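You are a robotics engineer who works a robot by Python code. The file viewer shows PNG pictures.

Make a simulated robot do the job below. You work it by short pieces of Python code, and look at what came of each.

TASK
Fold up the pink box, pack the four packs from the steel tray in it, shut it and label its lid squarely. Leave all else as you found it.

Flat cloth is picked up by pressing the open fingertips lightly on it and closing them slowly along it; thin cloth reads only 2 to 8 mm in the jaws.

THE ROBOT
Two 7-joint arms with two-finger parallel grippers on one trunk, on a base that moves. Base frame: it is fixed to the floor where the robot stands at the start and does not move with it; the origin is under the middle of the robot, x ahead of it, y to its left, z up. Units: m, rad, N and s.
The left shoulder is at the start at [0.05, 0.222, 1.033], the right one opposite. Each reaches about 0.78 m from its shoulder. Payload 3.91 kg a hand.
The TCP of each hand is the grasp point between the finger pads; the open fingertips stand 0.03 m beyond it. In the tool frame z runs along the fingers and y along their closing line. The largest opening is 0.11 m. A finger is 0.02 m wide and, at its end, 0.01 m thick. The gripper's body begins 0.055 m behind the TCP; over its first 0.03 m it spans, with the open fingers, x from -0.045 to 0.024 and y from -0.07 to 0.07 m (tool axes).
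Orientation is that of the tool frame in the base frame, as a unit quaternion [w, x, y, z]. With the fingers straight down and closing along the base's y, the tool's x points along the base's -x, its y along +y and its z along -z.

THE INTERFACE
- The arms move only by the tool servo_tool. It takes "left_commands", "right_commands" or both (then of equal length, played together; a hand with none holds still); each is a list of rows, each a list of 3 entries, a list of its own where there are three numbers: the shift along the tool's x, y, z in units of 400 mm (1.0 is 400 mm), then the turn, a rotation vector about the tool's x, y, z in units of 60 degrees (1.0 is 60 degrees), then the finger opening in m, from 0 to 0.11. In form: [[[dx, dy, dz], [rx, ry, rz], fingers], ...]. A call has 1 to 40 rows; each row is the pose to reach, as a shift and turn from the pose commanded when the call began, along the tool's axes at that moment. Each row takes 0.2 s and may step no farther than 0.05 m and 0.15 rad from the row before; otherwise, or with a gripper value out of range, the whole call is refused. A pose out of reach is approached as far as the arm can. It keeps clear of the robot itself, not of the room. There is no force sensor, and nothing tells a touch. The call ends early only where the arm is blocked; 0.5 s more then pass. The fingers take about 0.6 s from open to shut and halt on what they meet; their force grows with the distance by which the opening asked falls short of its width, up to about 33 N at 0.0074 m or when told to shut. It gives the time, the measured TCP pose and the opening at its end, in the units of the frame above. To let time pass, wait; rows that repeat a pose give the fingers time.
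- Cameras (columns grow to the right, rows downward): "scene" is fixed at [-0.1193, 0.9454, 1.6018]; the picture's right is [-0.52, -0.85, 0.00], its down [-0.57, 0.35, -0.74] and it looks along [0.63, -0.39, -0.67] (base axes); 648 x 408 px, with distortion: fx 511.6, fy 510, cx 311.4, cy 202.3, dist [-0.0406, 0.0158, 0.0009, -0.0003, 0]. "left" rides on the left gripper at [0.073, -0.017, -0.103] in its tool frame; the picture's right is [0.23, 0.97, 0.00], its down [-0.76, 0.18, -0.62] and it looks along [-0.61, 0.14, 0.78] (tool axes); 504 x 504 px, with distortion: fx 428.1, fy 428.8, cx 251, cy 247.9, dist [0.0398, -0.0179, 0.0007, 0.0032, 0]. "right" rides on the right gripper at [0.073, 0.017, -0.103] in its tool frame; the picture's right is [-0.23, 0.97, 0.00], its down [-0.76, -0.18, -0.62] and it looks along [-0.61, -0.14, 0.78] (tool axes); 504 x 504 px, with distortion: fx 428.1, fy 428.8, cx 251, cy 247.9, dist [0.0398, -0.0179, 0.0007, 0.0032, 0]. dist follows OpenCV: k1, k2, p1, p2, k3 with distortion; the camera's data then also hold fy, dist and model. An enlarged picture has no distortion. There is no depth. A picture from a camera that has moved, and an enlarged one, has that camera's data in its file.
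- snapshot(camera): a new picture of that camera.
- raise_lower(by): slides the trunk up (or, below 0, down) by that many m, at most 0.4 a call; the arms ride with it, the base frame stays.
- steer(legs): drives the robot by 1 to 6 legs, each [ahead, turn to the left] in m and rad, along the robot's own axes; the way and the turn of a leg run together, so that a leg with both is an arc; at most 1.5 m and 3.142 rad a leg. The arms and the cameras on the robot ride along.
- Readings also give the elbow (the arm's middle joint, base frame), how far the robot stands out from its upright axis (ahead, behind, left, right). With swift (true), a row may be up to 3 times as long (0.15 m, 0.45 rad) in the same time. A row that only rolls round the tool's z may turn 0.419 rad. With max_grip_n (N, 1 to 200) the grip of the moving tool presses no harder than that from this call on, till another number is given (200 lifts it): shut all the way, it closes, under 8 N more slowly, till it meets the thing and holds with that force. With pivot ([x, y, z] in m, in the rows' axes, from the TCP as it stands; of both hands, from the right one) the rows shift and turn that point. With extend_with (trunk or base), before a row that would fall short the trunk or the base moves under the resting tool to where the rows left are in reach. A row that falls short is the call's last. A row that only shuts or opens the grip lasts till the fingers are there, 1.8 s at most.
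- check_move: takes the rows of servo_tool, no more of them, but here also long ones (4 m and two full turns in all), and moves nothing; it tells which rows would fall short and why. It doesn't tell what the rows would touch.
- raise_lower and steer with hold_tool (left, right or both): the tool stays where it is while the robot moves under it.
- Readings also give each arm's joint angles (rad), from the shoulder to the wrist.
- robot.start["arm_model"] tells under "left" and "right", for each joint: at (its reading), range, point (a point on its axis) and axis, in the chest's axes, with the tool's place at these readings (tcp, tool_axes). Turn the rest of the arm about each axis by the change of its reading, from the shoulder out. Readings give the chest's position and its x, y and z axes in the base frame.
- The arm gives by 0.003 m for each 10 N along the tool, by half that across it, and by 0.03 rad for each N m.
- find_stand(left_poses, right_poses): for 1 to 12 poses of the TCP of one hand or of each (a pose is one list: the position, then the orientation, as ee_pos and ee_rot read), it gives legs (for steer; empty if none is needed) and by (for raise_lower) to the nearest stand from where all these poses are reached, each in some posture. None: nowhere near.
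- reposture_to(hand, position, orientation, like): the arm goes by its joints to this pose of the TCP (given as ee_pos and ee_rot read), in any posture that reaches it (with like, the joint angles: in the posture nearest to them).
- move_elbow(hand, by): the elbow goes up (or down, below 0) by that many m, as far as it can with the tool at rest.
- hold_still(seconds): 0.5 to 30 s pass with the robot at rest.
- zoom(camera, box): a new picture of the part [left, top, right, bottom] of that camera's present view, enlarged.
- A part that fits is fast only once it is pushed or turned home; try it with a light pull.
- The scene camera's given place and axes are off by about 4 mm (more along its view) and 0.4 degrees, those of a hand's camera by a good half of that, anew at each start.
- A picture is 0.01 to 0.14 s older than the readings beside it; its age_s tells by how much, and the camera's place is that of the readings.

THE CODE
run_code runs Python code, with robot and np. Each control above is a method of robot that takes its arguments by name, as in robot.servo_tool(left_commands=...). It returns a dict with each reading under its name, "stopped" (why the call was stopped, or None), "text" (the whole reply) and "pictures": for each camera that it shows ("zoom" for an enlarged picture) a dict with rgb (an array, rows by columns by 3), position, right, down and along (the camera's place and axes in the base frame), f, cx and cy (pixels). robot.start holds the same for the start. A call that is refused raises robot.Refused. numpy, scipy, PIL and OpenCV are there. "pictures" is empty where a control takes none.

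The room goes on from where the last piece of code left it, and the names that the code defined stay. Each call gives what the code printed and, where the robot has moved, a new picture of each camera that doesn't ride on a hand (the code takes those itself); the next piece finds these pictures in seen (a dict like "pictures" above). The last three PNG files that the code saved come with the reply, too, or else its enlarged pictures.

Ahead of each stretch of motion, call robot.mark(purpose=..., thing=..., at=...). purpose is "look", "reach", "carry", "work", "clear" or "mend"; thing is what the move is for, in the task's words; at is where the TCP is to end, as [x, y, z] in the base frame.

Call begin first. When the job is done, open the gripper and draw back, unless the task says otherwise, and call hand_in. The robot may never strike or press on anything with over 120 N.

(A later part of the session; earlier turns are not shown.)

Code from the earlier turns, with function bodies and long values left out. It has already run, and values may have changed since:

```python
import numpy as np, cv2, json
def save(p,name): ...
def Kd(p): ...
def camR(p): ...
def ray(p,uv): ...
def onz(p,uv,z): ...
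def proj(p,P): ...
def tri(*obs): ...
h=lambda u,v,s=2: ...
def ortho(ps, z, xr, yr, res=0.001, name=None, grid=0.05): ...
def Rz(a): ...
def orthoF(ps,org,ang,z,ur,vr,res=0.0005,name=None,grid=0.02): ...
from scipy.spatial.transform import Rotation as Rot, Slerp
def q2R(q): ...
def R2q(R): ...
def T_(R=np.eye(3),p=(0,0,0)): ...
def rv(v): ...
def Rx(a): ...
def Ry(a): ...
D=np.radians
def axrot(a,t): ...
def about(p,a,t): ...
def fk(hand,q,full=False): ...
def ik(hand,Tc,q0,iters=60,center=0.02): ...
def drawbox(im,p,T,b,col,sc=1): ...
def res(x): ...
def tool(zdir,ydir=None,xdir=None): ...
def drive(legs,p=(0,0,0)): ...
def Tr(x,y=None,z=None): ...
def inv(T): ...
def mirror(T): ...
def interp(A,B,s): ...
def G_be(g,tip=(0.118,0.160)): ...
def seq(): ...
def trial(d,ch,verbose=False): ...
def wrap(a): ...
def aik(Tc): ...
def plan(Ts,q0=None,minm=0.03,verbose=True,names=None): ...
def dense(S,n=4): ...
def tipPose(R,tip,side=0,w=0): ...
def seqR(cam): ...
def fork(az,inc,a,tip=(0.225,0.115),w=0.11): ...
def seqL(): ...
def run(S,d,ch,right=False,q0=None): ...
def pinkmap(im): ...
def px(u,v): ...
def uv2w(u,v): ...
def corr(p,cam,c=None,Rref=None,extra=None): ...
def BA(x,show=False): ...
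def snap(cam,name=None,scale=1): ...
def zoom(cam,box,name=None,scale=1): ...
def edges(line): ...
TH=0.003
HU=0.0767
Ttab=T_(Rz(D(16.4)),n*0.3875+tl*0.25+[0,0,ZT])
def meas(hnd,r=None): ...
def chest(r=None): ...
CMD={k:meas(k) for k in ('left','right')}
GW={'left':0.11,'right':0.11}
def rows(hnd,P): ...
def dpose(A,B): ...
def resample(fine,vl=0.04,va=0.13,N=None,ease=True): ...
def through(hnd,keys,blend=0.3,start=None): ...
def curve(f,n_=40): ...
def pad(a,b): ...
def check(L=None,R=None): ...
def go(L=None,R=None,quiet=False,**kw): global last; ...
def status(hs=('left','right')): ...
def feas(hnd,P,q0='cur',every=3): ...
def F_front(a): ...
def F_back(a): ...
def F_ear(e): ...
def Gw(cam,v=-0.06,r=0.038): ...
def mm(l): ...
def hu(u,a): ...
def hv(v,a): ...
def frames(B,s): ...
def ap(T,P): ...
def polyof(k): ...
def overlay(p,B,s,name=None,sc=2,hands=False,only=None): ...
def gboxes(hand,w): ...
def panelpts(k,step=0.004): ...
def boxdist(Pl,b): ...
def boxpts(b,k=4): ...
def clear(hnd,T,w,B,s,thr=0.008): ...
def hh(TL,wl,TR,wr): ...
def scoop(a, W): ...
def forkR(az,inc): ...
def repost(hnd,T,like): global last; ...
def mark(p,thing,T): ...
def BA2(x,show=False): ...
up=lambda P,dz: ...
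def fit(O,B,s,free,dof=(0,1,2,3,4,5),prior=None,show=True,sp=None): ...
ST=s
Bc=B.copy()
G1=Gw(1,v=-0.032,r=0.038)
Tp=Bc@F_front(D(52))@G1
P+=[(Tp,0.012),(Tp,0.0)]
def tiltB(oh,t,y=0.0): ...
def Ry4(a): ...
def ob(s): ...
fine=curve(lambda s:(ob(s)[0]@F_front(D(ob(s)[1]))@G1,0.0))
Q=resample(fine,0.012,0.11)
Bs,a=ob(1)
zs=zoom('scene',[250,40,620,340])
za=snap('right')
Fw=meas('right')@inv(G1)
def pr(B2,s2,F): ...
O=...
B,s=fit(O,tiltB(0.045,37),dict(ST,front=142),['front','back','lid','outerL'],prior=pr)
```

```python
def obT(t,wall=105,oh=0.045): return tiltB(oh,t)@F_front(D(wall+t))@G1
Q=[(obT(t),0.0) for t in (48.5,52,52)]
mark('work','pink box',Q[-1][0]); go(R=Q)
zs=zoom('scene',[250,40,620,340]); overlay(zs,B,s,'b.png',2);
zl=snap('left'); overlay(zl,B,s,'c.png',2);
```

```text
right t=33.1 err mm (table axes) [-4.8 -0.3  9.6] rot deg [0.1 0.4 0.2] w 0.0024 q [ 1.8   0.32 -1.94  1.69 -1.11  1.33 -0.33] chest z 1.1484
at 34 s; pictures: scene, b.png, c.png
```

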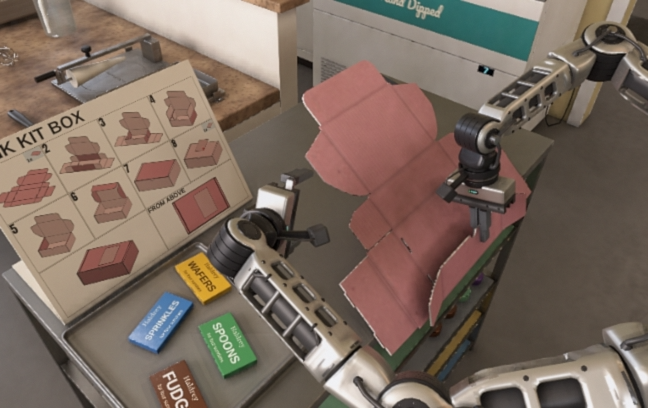

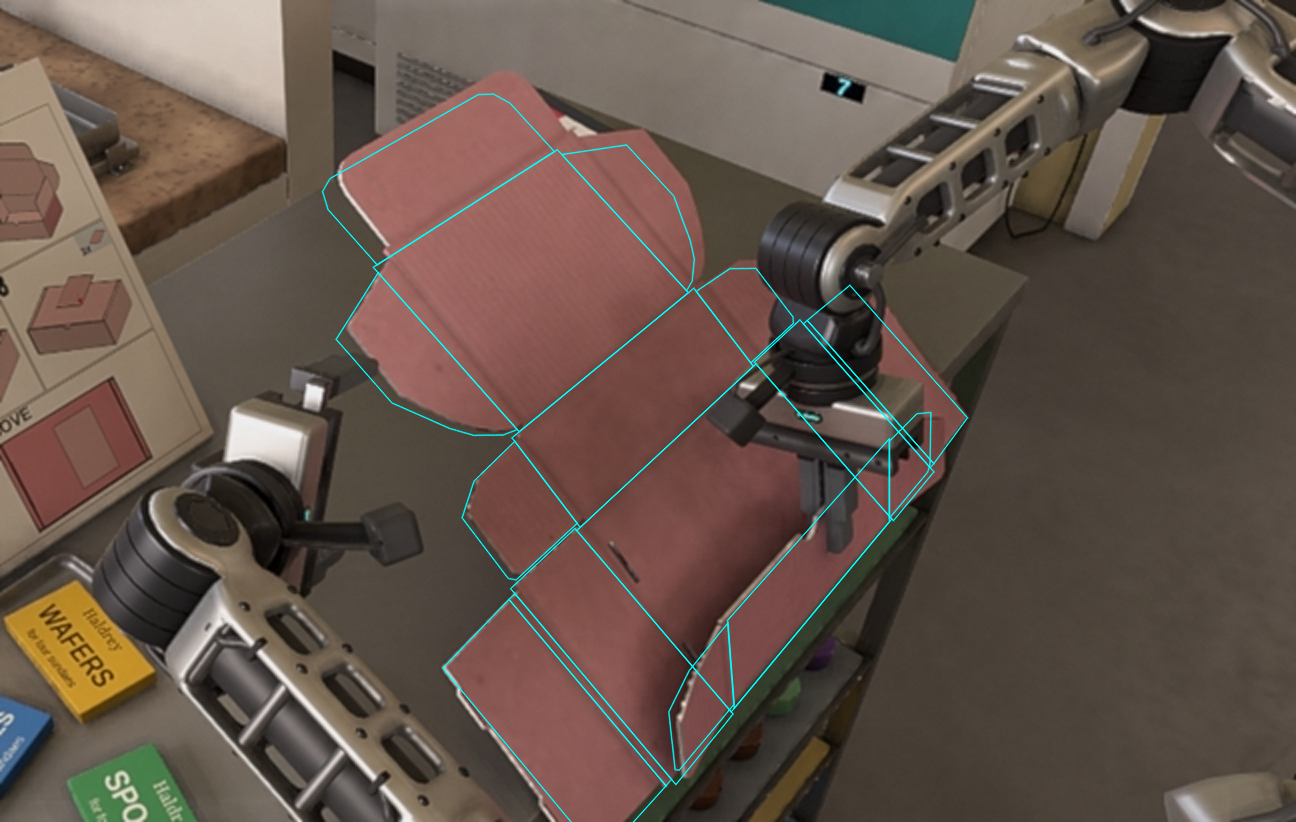

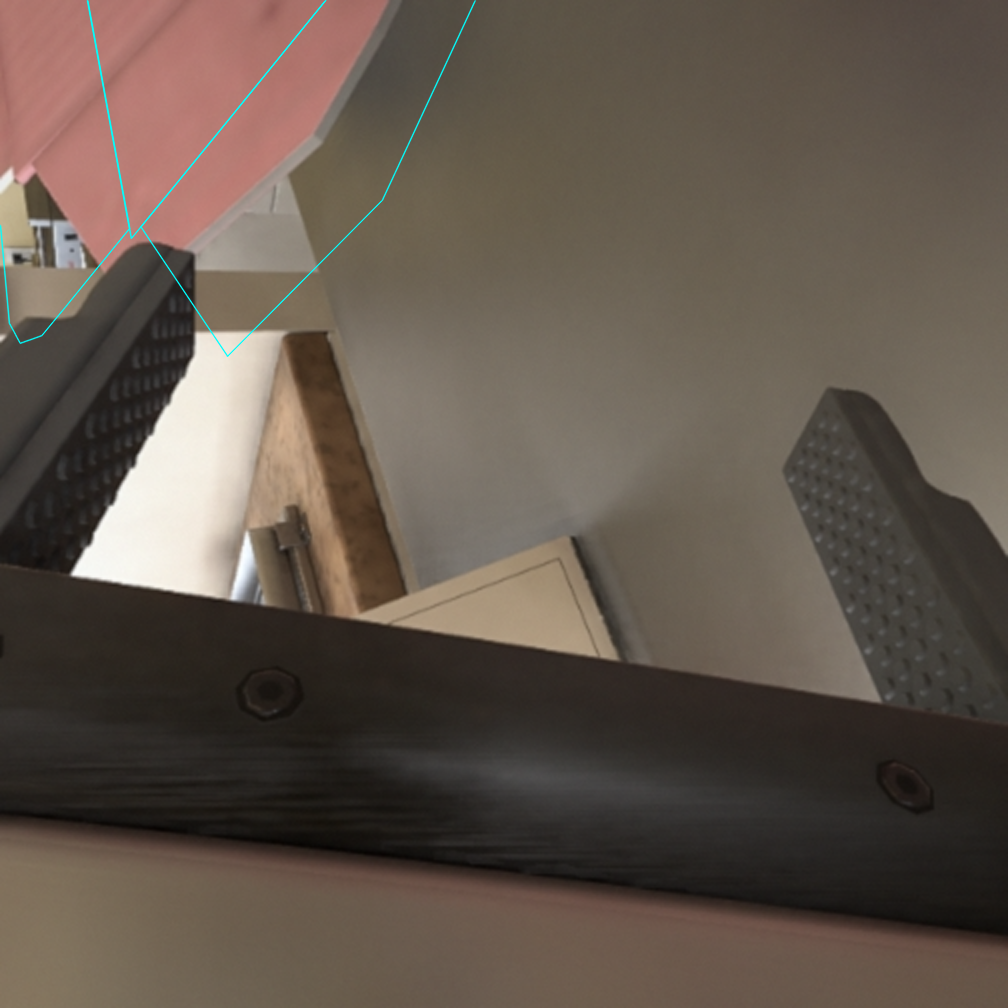

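```python
def back_(s):
    t=52*np.clip(1-s/0.75,0,1); wall=105-27*np.clip((s-0.4)/0.6,0,1); return (Tr(0,0,0.001*s)@obT(t,wall,0.045-0.003*s),0.0)
Q=resample(curve(back_),0.012,0.11); Q+=[(Q[-1][0],0.008),(Q[-1][0],0.016),(Q[-1][0],0.016)]
mark('work','pink box',Q[-1][0]); go(R=Q)
Bc=tiltB(0.042,0); ST['front']=78
zs=zoom('scene',[290,130,610,340]); overlay(zs,Bc,ST,'b.png',2);
za=snap('right'); overlay(za,Bc,ST,'c.png',2);
```

```text
right t=36.8 err mm (table axes) [ 1.3 -1.4  1.1] rot deg [ 0.3 -0.3  0.1] w 0.0161 q [ 2.07  0.32 -2.    2.18 -1.53  1.14  0.25] chest z 1.1475
at 37 s; pictures: scene, b.png, c.png
```

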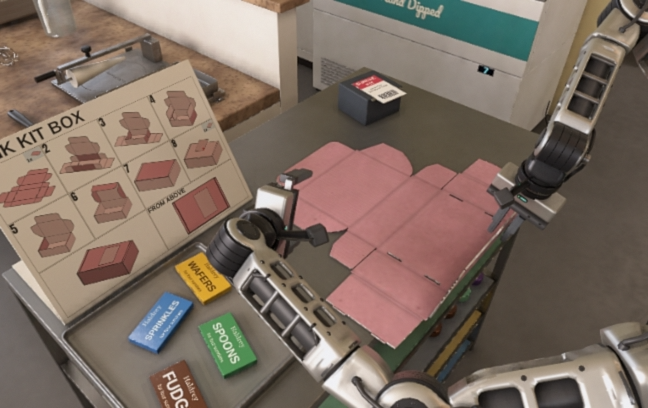

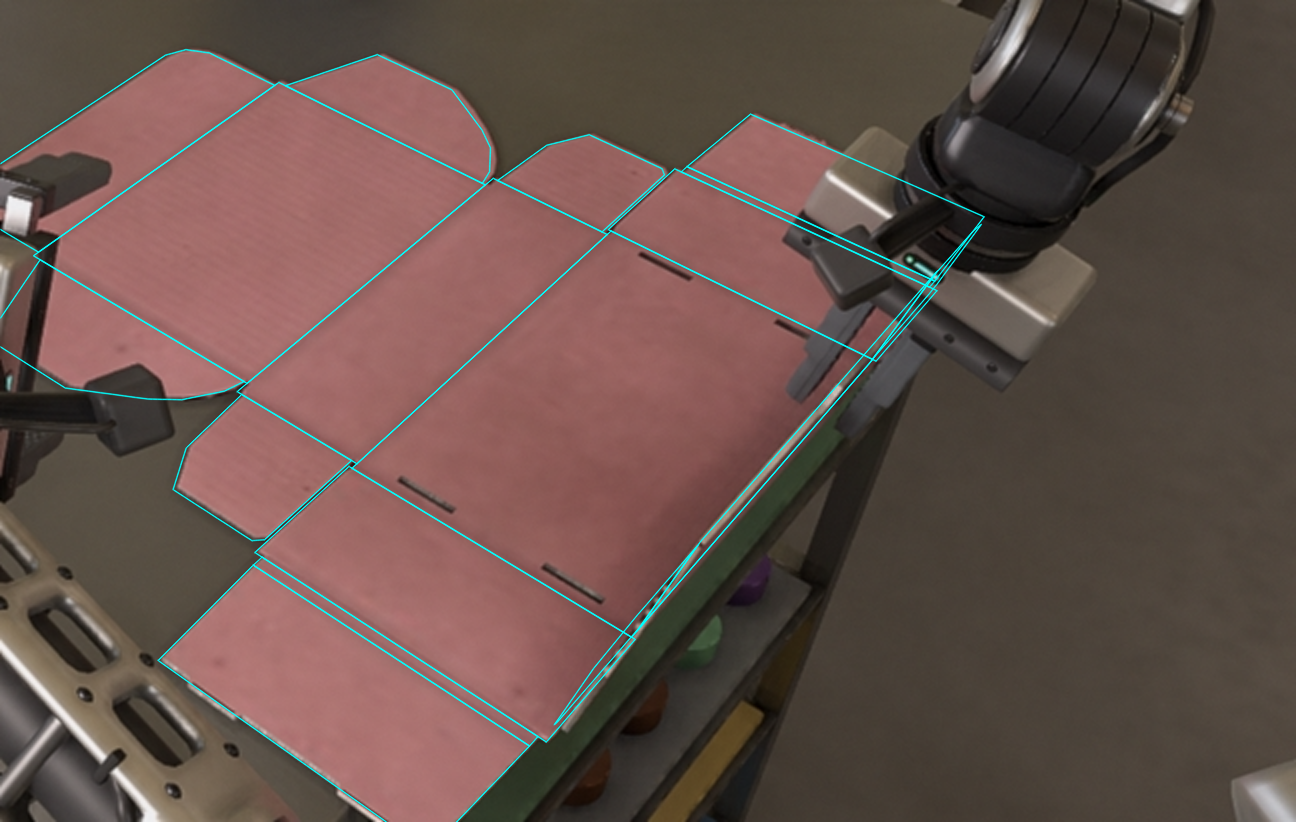

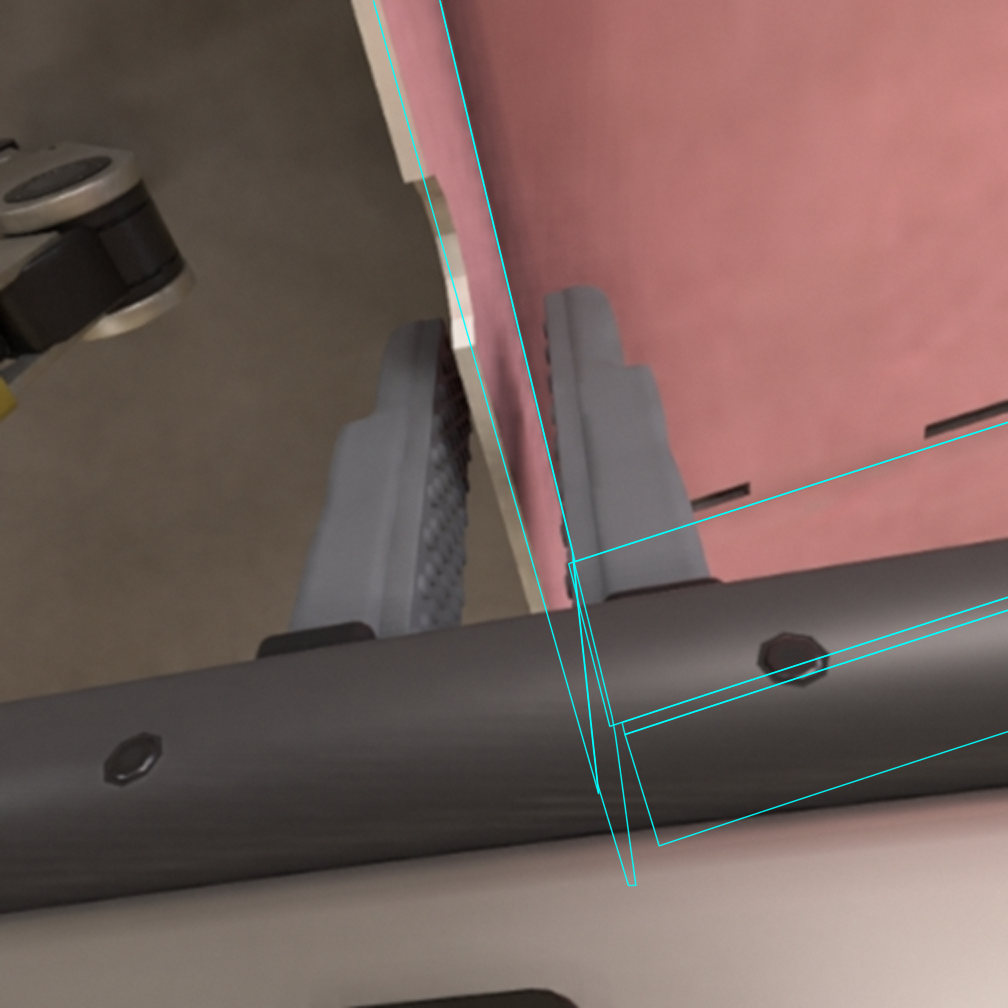

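```python
O=[(zs,2,'floor',(-56.3,112),(603,601)),(zs,2,'floor',(-24.8,112),(543,566)),(zs,2,'floor',(56.3,112),(399,479)),(zs,2,'floor',(25,112),(453,510)),(zs,2,'floor',(56.3,-112),(640,254)),(zs,2,'floor',(25,-112),(692,278)),
 (zs,2,'wingR',(272,171.8),(380,54)),(zs,2,'innerR',(71.5,270),(753,114)),(zs,2,'innerL',(71.5,270),(160,659)),(zs,2,'front',(-150.2,116),(701,543)),
 (za,2,'front',(-150.2,11),(436,177)),(za,2,'front',(-150.2,-11),(474,345)),(za,2,'floor',(-24.8,-110),(749,483)),(za,2,'floor',(25,-110),(925,427))]
Bc,ST=fit(O,Bc,ST,['front'],dof=(0,1,5))
print((inv(frames(Bc,ST)['front'])@meas('right')).round(4))
def Gwing(camout,r=0.112,vt=0.092,g=0):
    z=np.array([-np.sin(D(g)),-np.cos(D(g)),0]); xx=np.array([1,0,0])*(1 if camout else -1)
    return tipPose(tool(z,xdir=xx),[HU+r,vt,-TH/2])
Bf=tiltB(0.042,0)
for camout,r_,vt,g in ((1,0.112,0.092,0),(1,0.120,0.095,5),(1,0.120,0.10,10),(0,0.135,0.095,0),(0,0.135,0.1,10)):
    G=Gwing(camout,r_,vt,g); print('--',camout,r_,vt,g)
    for a in (90,120,142): print(a,[c for c in clear('left',Bf@F_back(D(a))@G,0.003,Bf,dict(ST,back=a),0.015) if not c.startswith(('tip','fing'))])
    S=[('start',tiltB(0.042,30)@G)]+[('%d'%a,tiltB(0.042,t)@F_back(D(a))@G) for a,t in ((30,15),(60,0),(90,0),(120,0),(142,0))]
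    Ts,names=dense([(k,inv(chest())@T) for k,T in S]); plan(Ts,names=names,q0=None)
```

```text
floor [-56.3 112. ] 0.3
  floor [-24.8 112. ] 0.4
  floor [ 56.3 112. ] 0.2
  floor [ 25. 112.] 0.6
  floor [  56.3 -112. ] 0.6
  floor [  25. -112.] 0.8
  wingR [272.  171.8] 0.4
  innerR [ 71.5 270. ] 0.5
  innerL [ 71.5 270. ] 0.4
  front [-150.2  116. ] 1.7
  front [-150.2   11. ] 1.1
  front [-150.2  -11. ] 0.2
  floor [ -24.8 -110. ] 0.9
  floor [  25. -110.] 1.0
box in table frame mm [33.7 -1.4  3. ] rot deg [ 0.   0.  -0.1] {'front': np.float64(79.1)}
[[-0.0054 -0.0232  0.9997 -0.1463]
 [ 1.      0.0023  0.0055 -0.0321]
 [-0.0025  0.9997  0.0232 -0.    ]
 [ 0.      0.      0.      1.    ]]
-- 1 0.112 0.092 0
90 ['rail/wingL 5', 'motor/ebL 6']
120 ['rail/wingL 5', 'motor/ebL 6']
142 ['rail/wingL 5', 'motor/ebL 6', 'rail/outerL 7', 'body/outerL 10', 'rail/rimL 7', 'body/rimL 8', 'rail/innerL 7', 'body/innerL 8', 'wrist/innerL 7', 'rail/TABLE 10', 'body/TABLE 11', 'wrist/TABLE 10']
    start [ 1.01  0.3  -0.42  0.7  -1.06  1.56 -0.46] mg 0.45 jump 0.00 elb [ 0.3   0.3  -0.14]
       30 [ 0.97  0.31 -0.41  0.75 -1.06  1.55 -0.7 ] mg 0.46 jump 0.06 elb [ 0.3   0.3  -0.15]
       60 [ 0.87  0.34 -0.38  0.9  -1.07  1.52 -0.93] mg 0.49 jump 0.06 elb [ 0.28  0.31 -0.17]
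       90 [ 0.66  0.42 -0.29  1.32 -1.08  1.44 -1.26] mg 0.57 jump 0.12 elb [ 0.23  0.34 -0.21]
      120 [ 0.44  0.46 -0.2   1.59 -1.1   1.4  -1.73] mg 0.60 jump 0.12 elb [ 0.18  0.35 -0.23]
      142 [ 0.3   0.46 -0.16  1.68 -1.11  1.4  -2.15] mg 0.61 jump 0.11 elb [ 0.15  0.35 -0.25]
-- 1 0.12 0.095 5
90 ['rail/wingL 4']
120 ['rail/wingL 4']
142 ['rail/wingL 4', 'rail/efL 5', 'body/efL 13']
    start [ 1.2   0.21 -0.41  0.35  1.98 -1.73  2.56] mg 0.28 jump 0.00 elb [ 0.33  0.28 -0.09]
       30 [ 1.1   0.25 -0.38  0.57  1.97 -1.67  2.4 ] mg 0.33 jump 0.07 elb [ 0.32  0.29 -0.12]
       60 [ 0.95  0.3  -0.34  0.83  1.95 -1.61  2.24] mg 0.39 jump 0.08 elb [ 0.29  0.3  -0.15]
       90 [ 0.68  0.39 -0.22  1.36  1.93 -1.51  1.98] mg 0.50 jump 0.16 elb [ 0.24  0.33 -0.2 ]
      120 [ 0.42  0.43 -0.12  1.68  1.91 -1.43  1.53] mg 0.57 jump 0.12 elb [ 0.18  0.34 -0.24]
      142 [ 0.24  0.43 -0.07  1.8   1.91 -1.39  1.09] mg 0.61 jump 0.11 elb [ 0.13  0.34 -0.26]
-- 1 0.12 0.1 10
90 ['rail/wingL 6']
120 ['rail/wingL 6']
142 ['rail/wingL 6', 'rail/efL -0', 'body/efL 12']
  unreachable at 0 start None
  unreachable at 1  None
  unreachable at 2  None
  unreachable at 3  None
       30 [ 1.23  0.2  -0.35  0.33  1.84 -1.79  2.3 ] mg 0.22 jump 0.00 elb [ 0.33  0.27 -0.08]
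       60 [ 1.    0.27 -0.28  0.77  1.83 -1.71  2.25] mg 0.30 jump 0.16 elb [ 0.3   0.3  -0.14]
       90 [ 0.7   0.36 -0.16  1.38  1.81 -1.59  2.04] mg 0.42 jump 0.19 elb [ 0.25  0.32 -0.2 ]
      120 [ 0.41  0.39 -0.05  1.75  1.78 -1.49  1.62] mg 0.52 jump 0.11 elb [ 0.18  0.33 -0.24]
      142 [ 0.2   0.39  0.01  1.88  1.79 -1.41  1.17] mg 0.59 jump 0.12 elb [ 0.12  0.33 -0.27]
-- 0 0.135 0.095 0
90 ['rail/wingL 7', 'motor/wingL 12']
120 ['rail/wingL 7', 'motor/wingL 12', 'cam/innerL 13']
142 ['rail/wingL 7', 'motor/wingL 12', 'rail/efL 1', 'body/efL 14', 'cam/innerL -4', 'cam/TABLE -3']
    start [ 1.16  0.23 -0.4   0.43 -1.11  1.64  2.6 ] mg 0.37 jump 0.00 elb [ 0.32  0.28 -0.1 ]
       30 [ 1.07  0.26 -0.38  0.6  -1.11  1.61  2.41] mg 0.40 jump 0.05 elb [ 0.31  0.29 -0.12]
       60 [ 0.93  0.31 -0.33  0.84 -1.12  1.56  2.24] mg 0.45 jump 0.07 elb [ 0.29  0.31 -0.15]
       90 [ 0.68  0.39 -0.22  1.35 -1.13  1.48  1.96] mg 0.53 jump 0.15 elb [ 0.24  0.33 -0.2 ]
      120 [ 0.42  0.43 -0.12  1.67 -1.14  1.44  1.51] mg 0.57 jump 0.12 elb [ 0.18  0.34 -0.24]
      142 [ 0.24  0.43 -0.07  1.78 -1.15  1.44  1.07] mg 0.57 jump 0.11 elb [ 0.13  0.34 -0.26]
-- 0 0.135 0.1 10
90 ['rail/wingL 6', 'motor/wingL 8']
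120 ['rail/wingL 6', 'motor/wingL 8']
142 ['rail/wingL 6', 'motor/wingL 8', 'rail/efL -4', 'body/efL 15', 'cam/innerL 8', 'cam/TABLE 11']
  unreachable at 0 start None
  unreachable at 1  None
  unreachable at 2  None
  unreachable at 3  None
  unreachable at 4 30 None
       60 [ 1.05  0.24 -0.23  0.71  1.77 -1.74 -0.89] mg 0.27 jump 0.20 elb [ 0.31  0.29 -0.13]
       90 [ 0.72  0.32 -0.1   1.39  1.76 -1.64 -1.06] mg 0.37 jump 0.22 elb [ 0.25  0.31 -0.2 ]
      120 [ 0.41  0.34  0.01  1.79  1.74 -1.54 -1.46] mg 0.46 jump 0.11 elb [ 0.18  0.32 -0.25]
      142 [ 0.18  0.33  0.07  1.94  1.75 -1.47 -1.92] mg 0.54 jump 0.12 elb [ 0.12  0.32 -0.27]
at 37 s; pictures: none, as the robot has not moved
```

```python
GL=Gwing(1,0.115,0.095,2)
Gr=inv(tiltB(0.042,0)@F_front(D(78)))@Tr(0,0,-0.001)@CMD['right']
def rt(t,wall,dz=0.0): return Tr(0,0,dz)@tiltB(0.042,t)@F_front(D(wall+t))@Gr
PR=[(CMD['right'],0.006),(CMD['right'],0.0),(CMD['right'],0.0)]+resample(curve(lambda s:(rt(31*s,78-13*s,0.001*(1-s)),0.0)),0.006,0.1)
preL=(tiltB(0.042,30)@Tr(0,0.115,0)@GL,0.04)
PL=resample(through('left',[preL]),0.04,0.14); print(len(PL),len(PR))
PR=[(CMD['right'],GW['right'])]*max(0,len(PL)-len(PR))+PR
for i,(T,w) in enumerate(PL):
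    c=clear('left',T,w,tiltB(0.042,30 if i>len(PL)-8 else 0),dict(ST,front=95),0.015)
    if c: print(i,c)
check(PL,PR)
for lid in (0,15):
    for wall in (65,55): print(lid,wall,[c for c in clear('right',rt(0,wall),0.003,Bf,dict(ST,front=wall,back=121,lid=lid),0.04) if 'front' not in c and 'floor' not in c])
```

```text
20 10
left hand would fall short: row 11, 12, 13, 14, 15, 16, 17, 18, 19, 20 (row 11: joint 4 at its end (1 is at the shoulder); short by 0.002 m and 0.07 rad; the last pose is in reach with the trunk moved by -0.1 m; with extend_with the robot looks for a place from which the rows are in reach)
0 65 []
0 55 []
15 65 ['rail/lid 18', 'body/lid 20', 'rail/tuck 17', 'body/tuck 7', 'flange/tuck 19', 'wrist/tuck 11', 'cam/tuck 20', 'camarm/tuck 31']
15 55 ['rail/tuck 39', 'body/tuck 34']
at 37 s; pictures: scene
```

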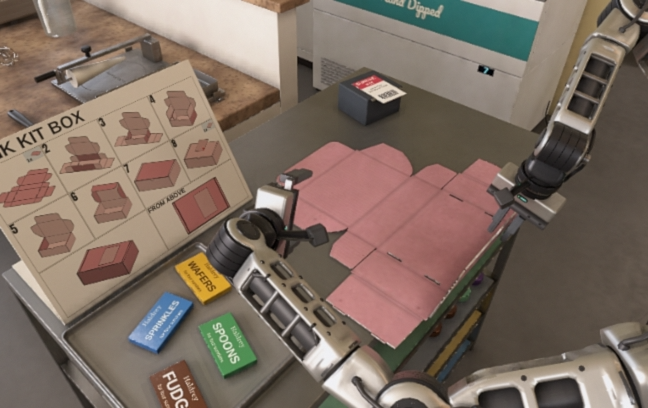

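```python
TT=33
PR=[(CMD['right'],0.006),(CMD['right'],0.0),(CMD['right'],0.0)]+resample(curve(lambda s:(rt((TT+1.5)*s,78-13*s,0.001*(1-s)),0.0)),0.006,0.1)
preL=(tiltB(0.042,TT)@Gwing(1,0.115,0.195,-20),0.04)
PL=resample(through('left',[preL]),0.04,0.14); print(len(PL),len(PR))
PR=[(CMD['right'],GW['right'])]*max(0,len(PL)-len(PR))+PR
for i,(T,w) in enumerate(PL):
    for tt in ((0,) if i<len(PL)-7 else (0,15,TT)):
        c=clear('left',T,w,tiltB(0.042,tt),dict(ST,front=95),0.012)
        if c: print(i,tt,c)
ins=[(tiltB(0.042,TT)@Gwing(1,0.115,0.195-0.1*s,-20+22*s),0.04-0.015*s) for s in np.linspace(0,1,7)[1:]]
for T,w in ins: print(clear('left',T,w,tiltB(0.042,TT),dict(ST,front=95),0.009))
check(PL+ins,PR)
```

```text
20 10
[]
[]
[]
[]
[]
['rail/wingL 6']
every row is in reach
at 37 s; pictures: scene
```

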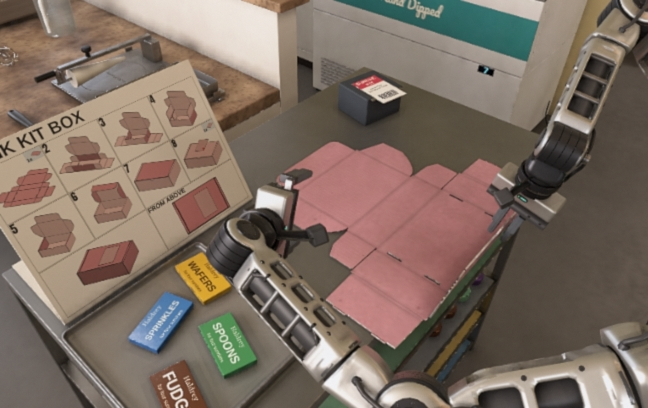

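```python
mark('reach','pink box',preL[0]); go(PL,PR,max_grip_n=33)
Bt=tiltB(0.042,TT); ST['front']=65+TT
zs=zoom('scene',[250,40,620,340]); overlay(zs,Bt,ST,'b.png',2);
zl=snap('left'); overlay(zl,Bt,ST,'c.png',2);
```

```text
left t=41.7 err mm (table axes) [-0.7  0.1  0.3] rot deg [-0.1 -0.2 -0.1] w 0.0403 q [ 0.78  0.62 -0.5   1.01  2.53 -1.27  2.58] chest z 1.1494
right t=41.7 err mm (table axes) [-0.9  1.1  1.3] rot deg [0.5 0.  0.3] w 0.0025 q [ 2.06  0.18 -2.1   2.32 -1.9   1.16  0.64] chest z 1.1494
at 42 s; pictures: scene, b.png, c.png
```

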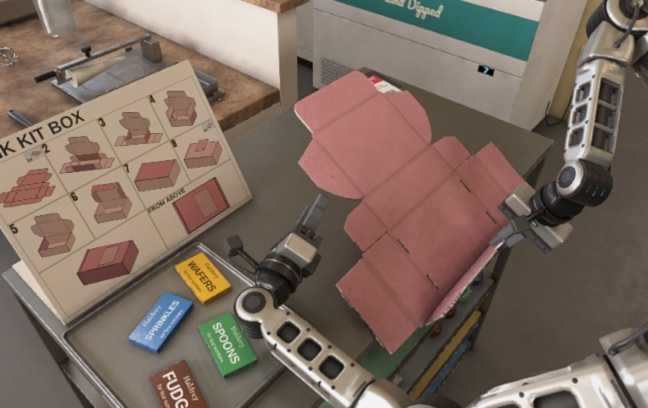

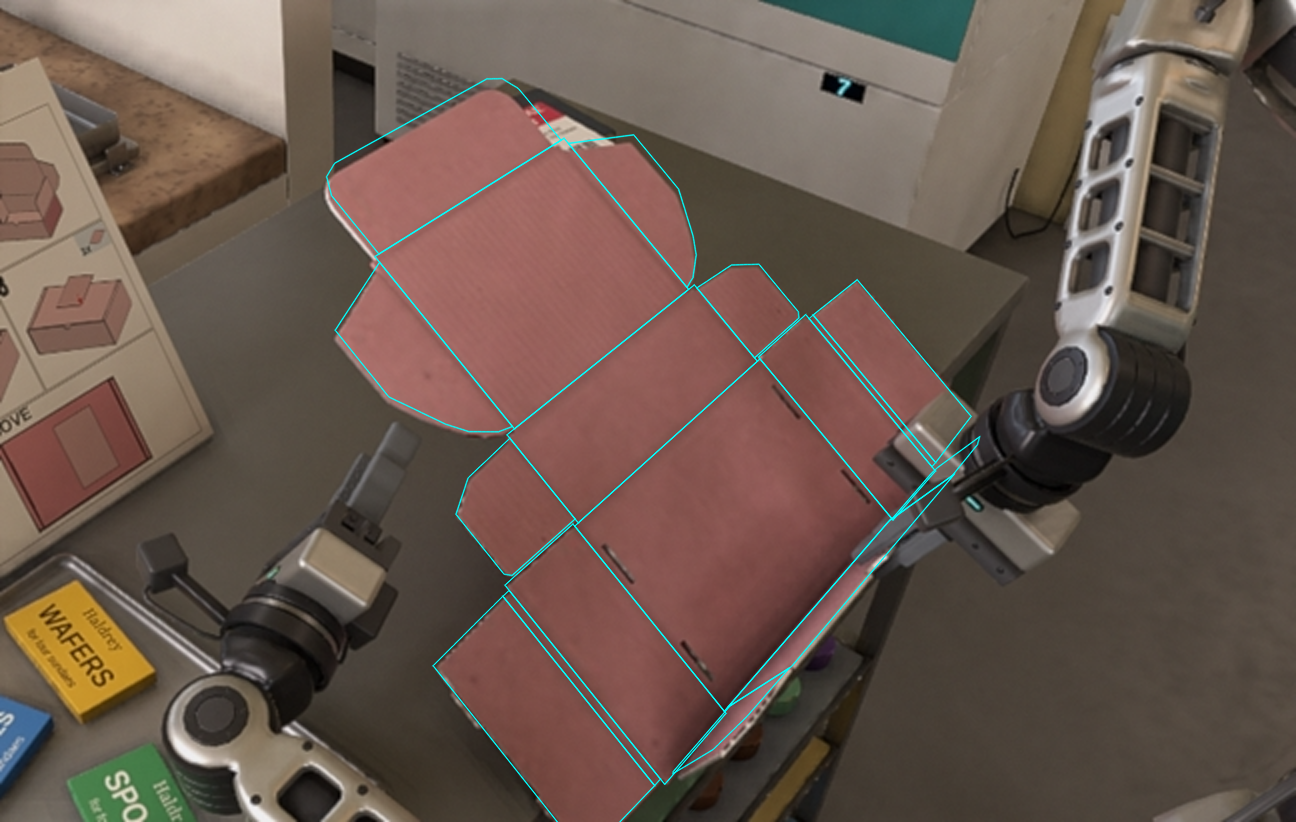

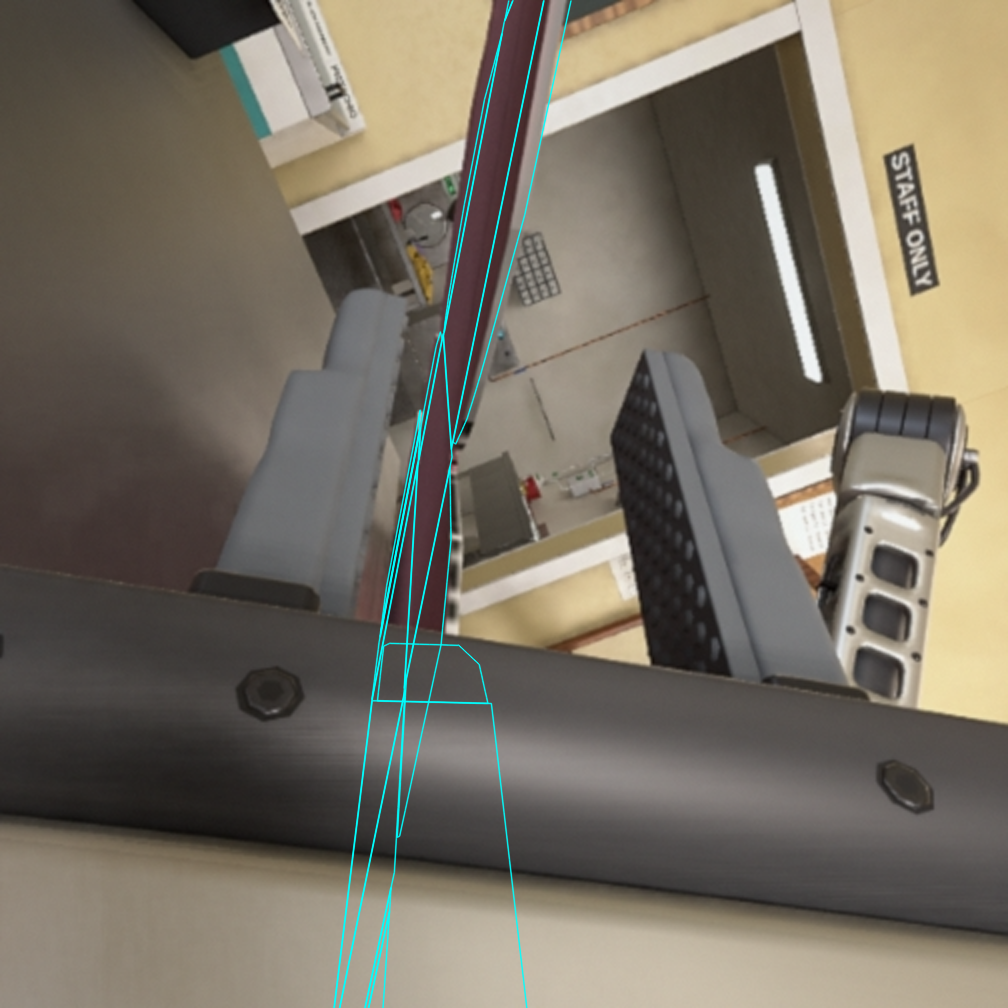

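```python
Bt=tiltB(0.042,TT-0.3)@Tr(-0.001,-0.001,0)
ins=[(Bt@Gwing(1,0.115,0.195-0.1*s,-20+22*s),0.04-0.02*s) for s in (0.12,0.38,0.64,0.88,1.0)]
ins+=[(ins[-1][0],0.008),(ins[-1][0],0.0)]
mark('reach','pink box',ins[-1][0]); go(L=ins)
Off=Tr(-0.001,-0.001,0)
def both(A):
    t=TT*np.clip(1-(A-TT)/35,0,1); wall=65-10*np.clip((A-80)/40,0,1)
    return (Tr(0,0,-0.001*np.clip((A-70)/50,0,1))@tiltB(0.042,t)@Off@F_back(D(A-t))@GL,0.0),(rt(t*(1+1.5/TT),wall,0.001*(1-t/TT)),0.0)
As=[35,39,45,51,57,63,69,73]
PL,PR=zip(*[both(A) for A in As]); PL,PR=list(PL),list(PR)
mark('work','pink box',PL[-1][0]); go(PL,PR)
Bc=tiltB(0.042,0)@Off; ST.update(front=65,back=73)
zs=zoom('scene',[250,40,620,340]); overlay(zs,Bc,ST,'b.png',2);
zl=snap('left'); overlay(zl,Bc,ST,'c.png',2);
```

```text
left t=44.4 err mm (table axes) [ 2.1 -0.   1.4] rot deg [ 0.2  0.1 -0.1] w 0.0026 q [ 1.1   0.37 -0.71  0.67  2.33 -1.53  2.6 ] chest z 1.1494
left t=46.5 err mm (table axes) [3.3 0.4 2.4] rot deg [ 0.3 -0.4  0.5] w 0.0026 q [ 0.87  0.49 -0.57  1.1   2.24 -1.39  2.04] chest z 1.1494
right t=46.5 err mm (table axes) [-2.8 -0.7  0.7] rot deg [0.3 0.8 0.3] w 0.0026 q [ 2.12  0.22 -2.04  2.35 -1.8   1.18  0.59] chest z 1.1494
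at 46 s; pictures: scene, b.png, c.png
```

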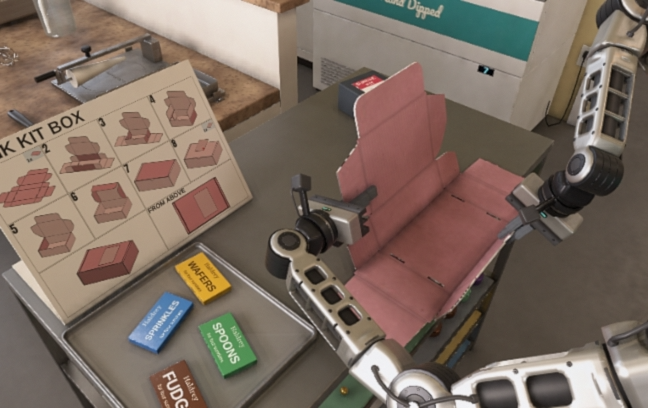

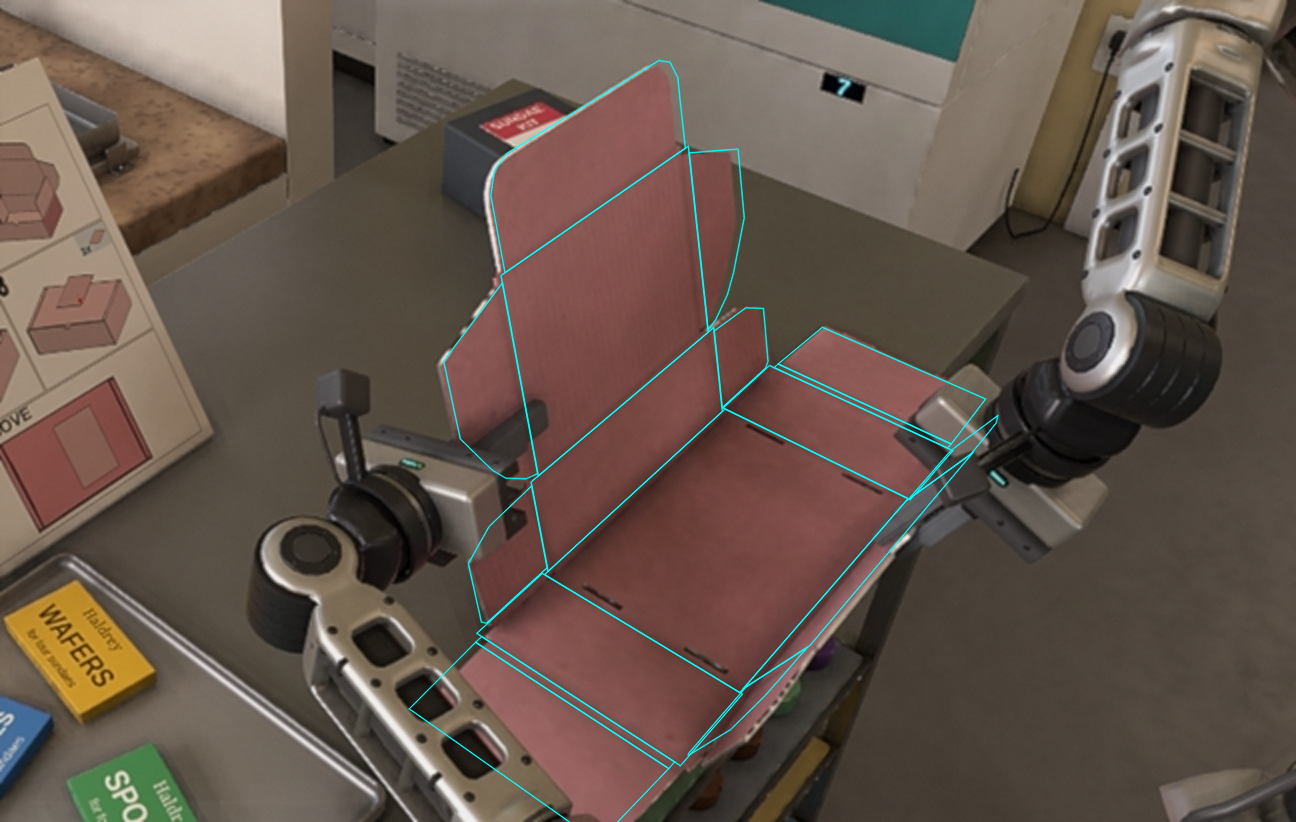

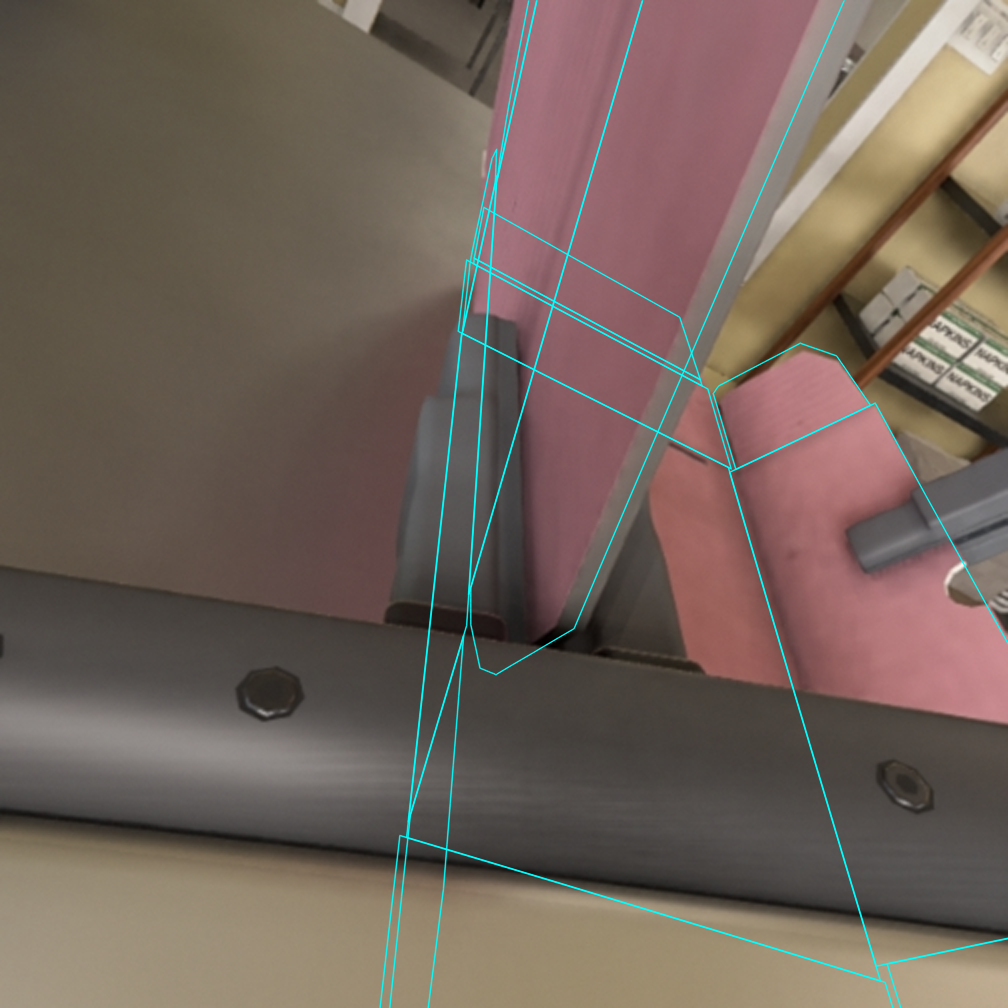

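```python
As=[76,82,89,96,103,110,117,121]
PL,PR=zip(*[both(A) for A in As]); PL,PR=list(PL),list(PR)
mark('work','pink box',PL[-1][0]); go(PL,PR)
ST.update(front=55,back=121)
zs=zoom('scene',[250,40,620,340]); overlay(zs,Bc,ST,'b.png',2);
zl=snap('left'); overlay(zl,Bc,ST,'c.png',2);
```

```text
left t=48.4 err mm (table axes) [-0.9  0.2  6.8] rot deg [-0.  -0.8  0.4] w 0.0026 q [ 0.48  0.63 -0.36  1.65  2.18 -1.23  1.35] chest z 1.1472
right t=48.4 err mm (table axes) [-0.8 -0.4  1.6] rot deg [-0.1  0.3  0.5] w 0.0023 q [ 2.12  0.1  -2.07  2.43 -2.    1.3   0.85] chest z 1.1472
at 48 s; pictures: scene, b.png, c.png
```

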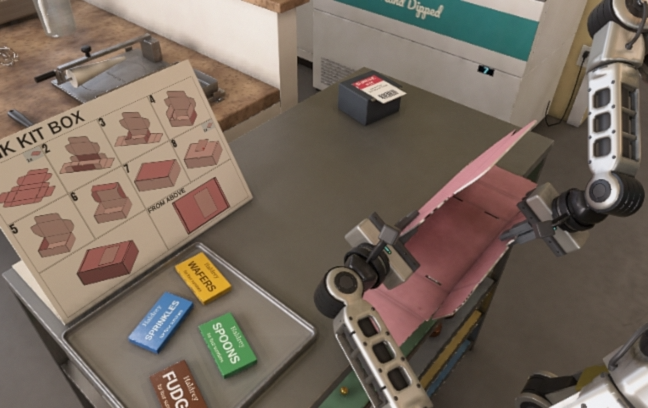

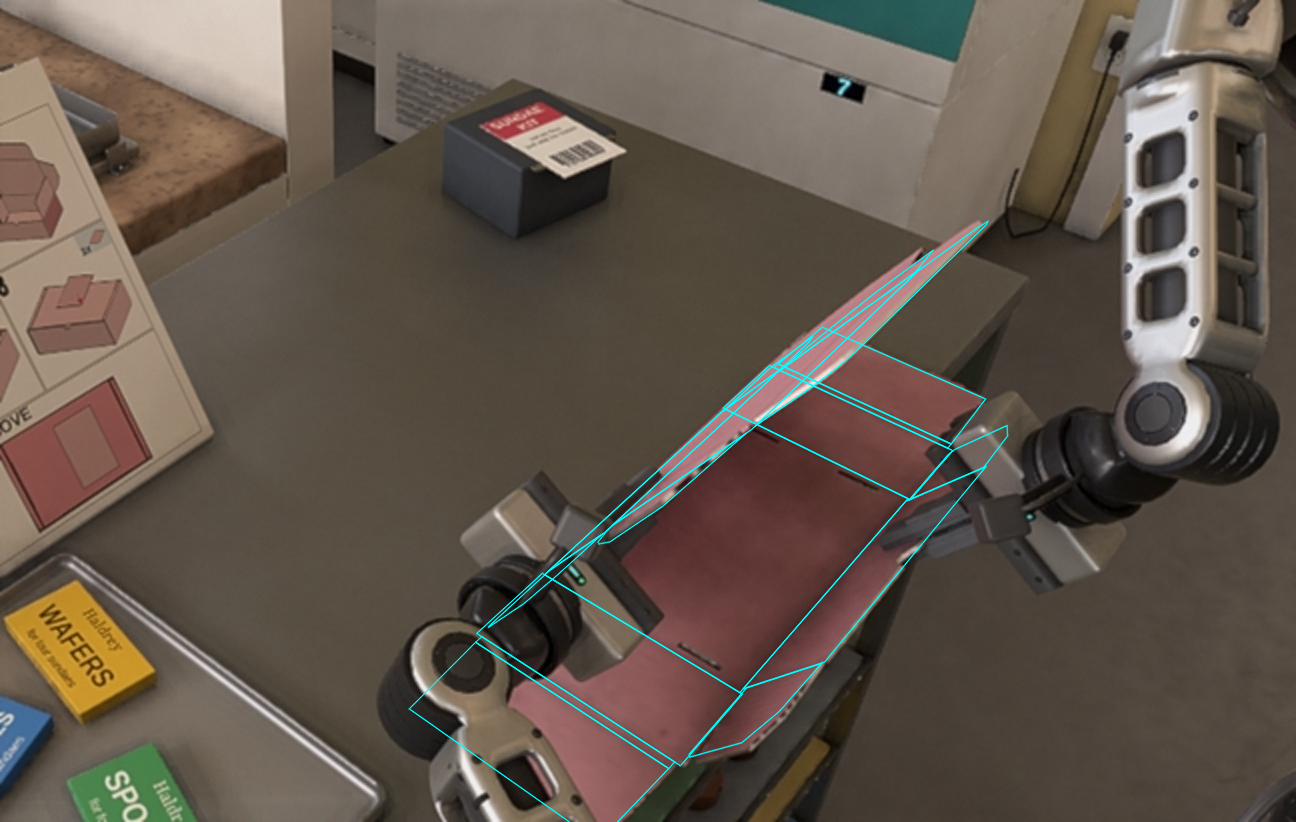

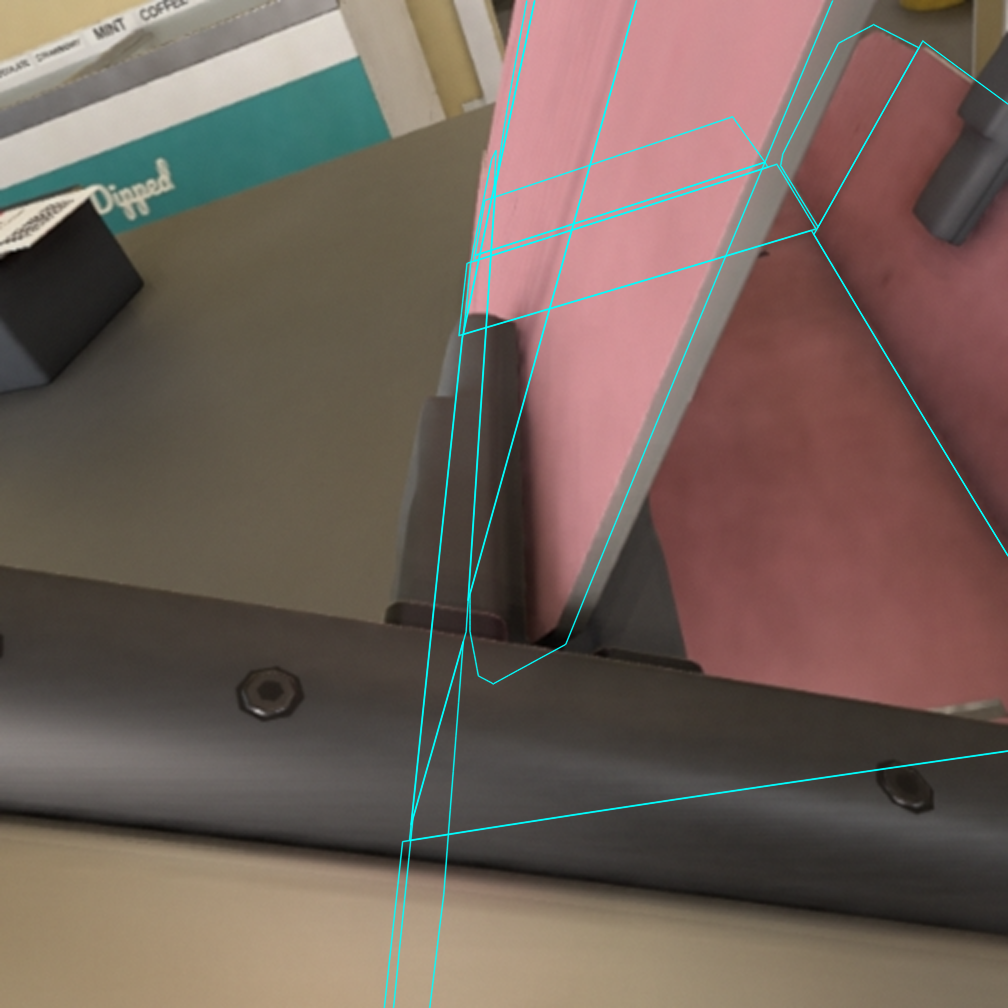

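```python
Rdn=tool([0,0,-1],[0,1,0])
c0=CMD['right']
k1=(c0@Tr(0,0,-0.05),0.06)
k2=(Bc@tipPose((inv(Bc)@c0)[:3,:3],[-0.125,-0.17,0.085]),0.07)
hovR=(Bc@tipPose(Rz(D(-35))@Rdn,[-0.04,-0.27,0.10]),0.07)
PR=[(c0,0.02),(c0@Tr(0,0,-0.008),0.045)]+resample(through('right',[k1,k2,hovR],0.4,start=(c0@Tr(0,0,-0.008),0.045)),0.04,0.14)
for i,(T,w) in enumerate(PR): print(i,clear('right',T,w,Bc,dict(ST,front=72 if i>1 else 60,back=121),0.012))
print(clear('right',*hovR,Bc,dict(ST,front=79,back=146),0.04))
def pressL(a,dz): return (Tr(0,0,dz)@Bc@F_back(D(a))@GL,0.0)
print(clear('left',pressL(141,-0.001)[0],0.003,Bc,dict(ST,front=79,back=141),0.012))
PL=[(CMD['left'],0.0)]*(len(PR)-2)+[pressL(a,-0.001) for a in (124,129,134,138,141,141)]
check(PL,PR)
```

```text
0 ['tip+1/front 5', 'fing+1/front 3', 'tip-1/front 10']
1 []
2 ['tip+1/front 4']
3 []
4 []
5 []
6 []
7 []
8 []
9 []
10 []
11 []
12 []
13 []
14 []
[]
['tip+1/lid 1', 'fing+1/lid 10', 'tip-1/lid -1', 'fing-1/lid 10', 'tip+1/wingL 1', 'fing+1/wingL 1', 'tip-1/wingL -1', 'fing-1/wingL -1', 'rail/wingL 6', 'rail/outerL 11', 'rail/rimL 11', 'rail/innerL 12']
right hand would fall short: row 4, 5, 6, 7, 8, 9, 10, 11, 12, 13, 14, 15 (row 4: joint 4 at its end (1 is at the shoulder); short by 0.018 m and 0.0 rad; another posture of the arm reaches the last pose; with extend_with the robot looks for a place from which the rows are in reach)
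at 48 s; pictures: scene
```

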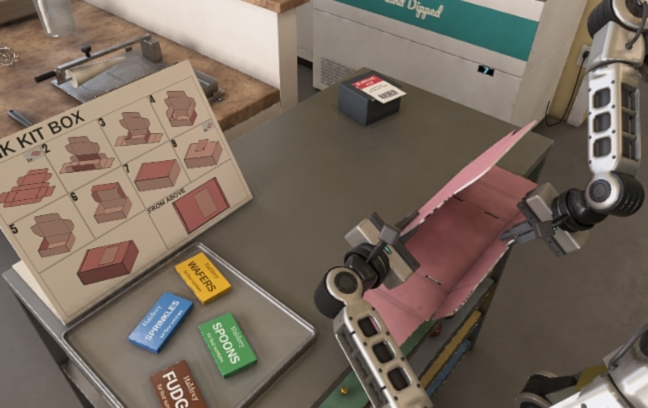

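```python
k0=(rt(0,62),0.016)
k1=(Tr(0,0,0.006)@tiltB(0.042,0)@Tr(0,-0.03,0)@F_front(D(73))@Gr,0.04)
k2=(Tr(0,0,0.045)@tiltB(0.042,0)@Tr(0.005,-0.15,0)@F_front(D(84))@Gr,0.06)
hovR=(Bc@tipPose(Rz(D(-50))@Rdn,[-0.03,-0.275,0.10]),0.07)
PR=[(rt(0,57),0.004),k0]+resample(through('right',[k1,k2,hovR],0.4,start=k0),0.04,0.14)
for i,(T,w) in enumerate(PR): print(i,clear('right',T,w,Bc,dict(ST,front=78 if i>2 else 62,back=121),0.012))
print(clear('right',*hovR,Bc,dict(ST,front=79,back=146),0.04))
PL=[(CMD['left'],0.0)]*(len(PR)-2)+[pressL(a,-0.001) for a in (124,129,134,138,141,141)]
check(PL,PR)
```

```text
0 ['tip+1/front -4', 'fing+1/front -5', 'tip-1/front 3', 'fing-1/front 5']
1 ['tip+1/front 7', 'fing+1/front 7', 'tip-1/front 6', 'fing-1/front 6']
2 ['tip-1/front 5', 'fing-1/front 4']
3 []
4 ['body/tuck 6', 'wrist/tuck 7']
5 ['rail/lid 12', 'body/lid 12', 'flange/tuck 7', 'wrist/tuck 7', 'cam/tuck 3', 'rail/wingR 2', 'body/wingR 5']
6 ['cam/tuck -9', 'camarm/tuck 8', 'rail/wingR -3']
7 ['cam/tuck -1', 'rail/wingR 7']
8 []
9 []
10 []
11 []
[]
every row is in reach
at 48 s; pictures: scene
```

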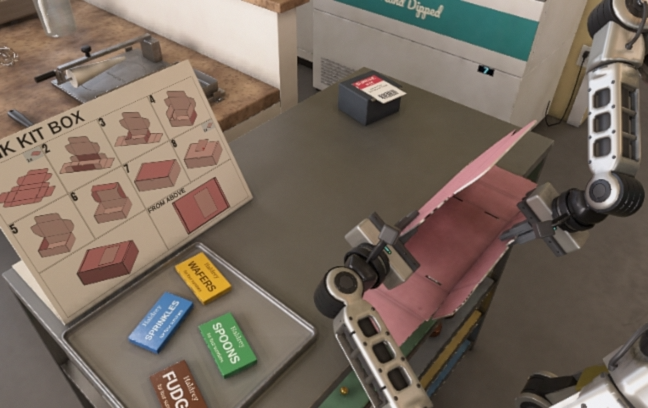

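```python
k1=(Tr(0,0,0.002)@tiltB(0.042,0)@Tr(0,-0.03,0)@F_front(D(72))@Gr,0.04)
k2=(Tr(0,0,0.002)@tiltB(0.042,0)@Tr(0.0,-0.20,0)@F_front(D(75))@Gr,0.06)
hovR=(Bc@tipPose(Rz(D(-55))@Rdn,[-0.05,-0.285,0.07]),0.07)
PR=[(rt(0,58),0.003),k0]+resample(through('right',[k1,k2,hovR],0.3,start=k0),0.04,0.14)
bad=False
for i,(T,w) in enumerate(PR):
    c=clear('right',T,w,Bc,dict(ST,front=78 if i>2 else 62,back=121),0.012); print(i,c); bad|=(i>2 and len(c)>0)
print(clear('right',*hovR,Bc,dict(ST,front=79,back=146),0.04))
PL=[(CMD['left'],0.0)]*(len(PR)-2)+[pressL(a,-0.001) for a in (124,129,134,138,141,141)]
r=check(PL,PR)
if not bad and 'every row' in r['text']:
    mark('work','pink box',PL[-1][0]); go(PL,PR)
    ST.update(front=79,back=141)
    zs=zoom('scene',[290,130,610,340]); overlay(zs,Bc,ST,'b.png',2);
    zl=snap('left'); overlay(zl,Bc,ST,'c.png',2); zr=snap('right'); overlay(zr,Bc,ST,'a.png',2)
```

```text
0 ['tip+1/front -3', 'fing+1/front -4', 'tip-1/front 2', 'fing-1/front 4']
1 ['tip+1/front 7', 'fing+1/front 7', 'tip-1/front 6', 'fing-1/front 6']
2 ['tip-1/front 6', 'fing-1/front 5']
3 ['fing+1/front 12']
4 []
5 []
6 []
7 []
8 []
9 []
10 []
11 []
12 []
[]
every row is in reach
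at 48 s; pictures: scene
```

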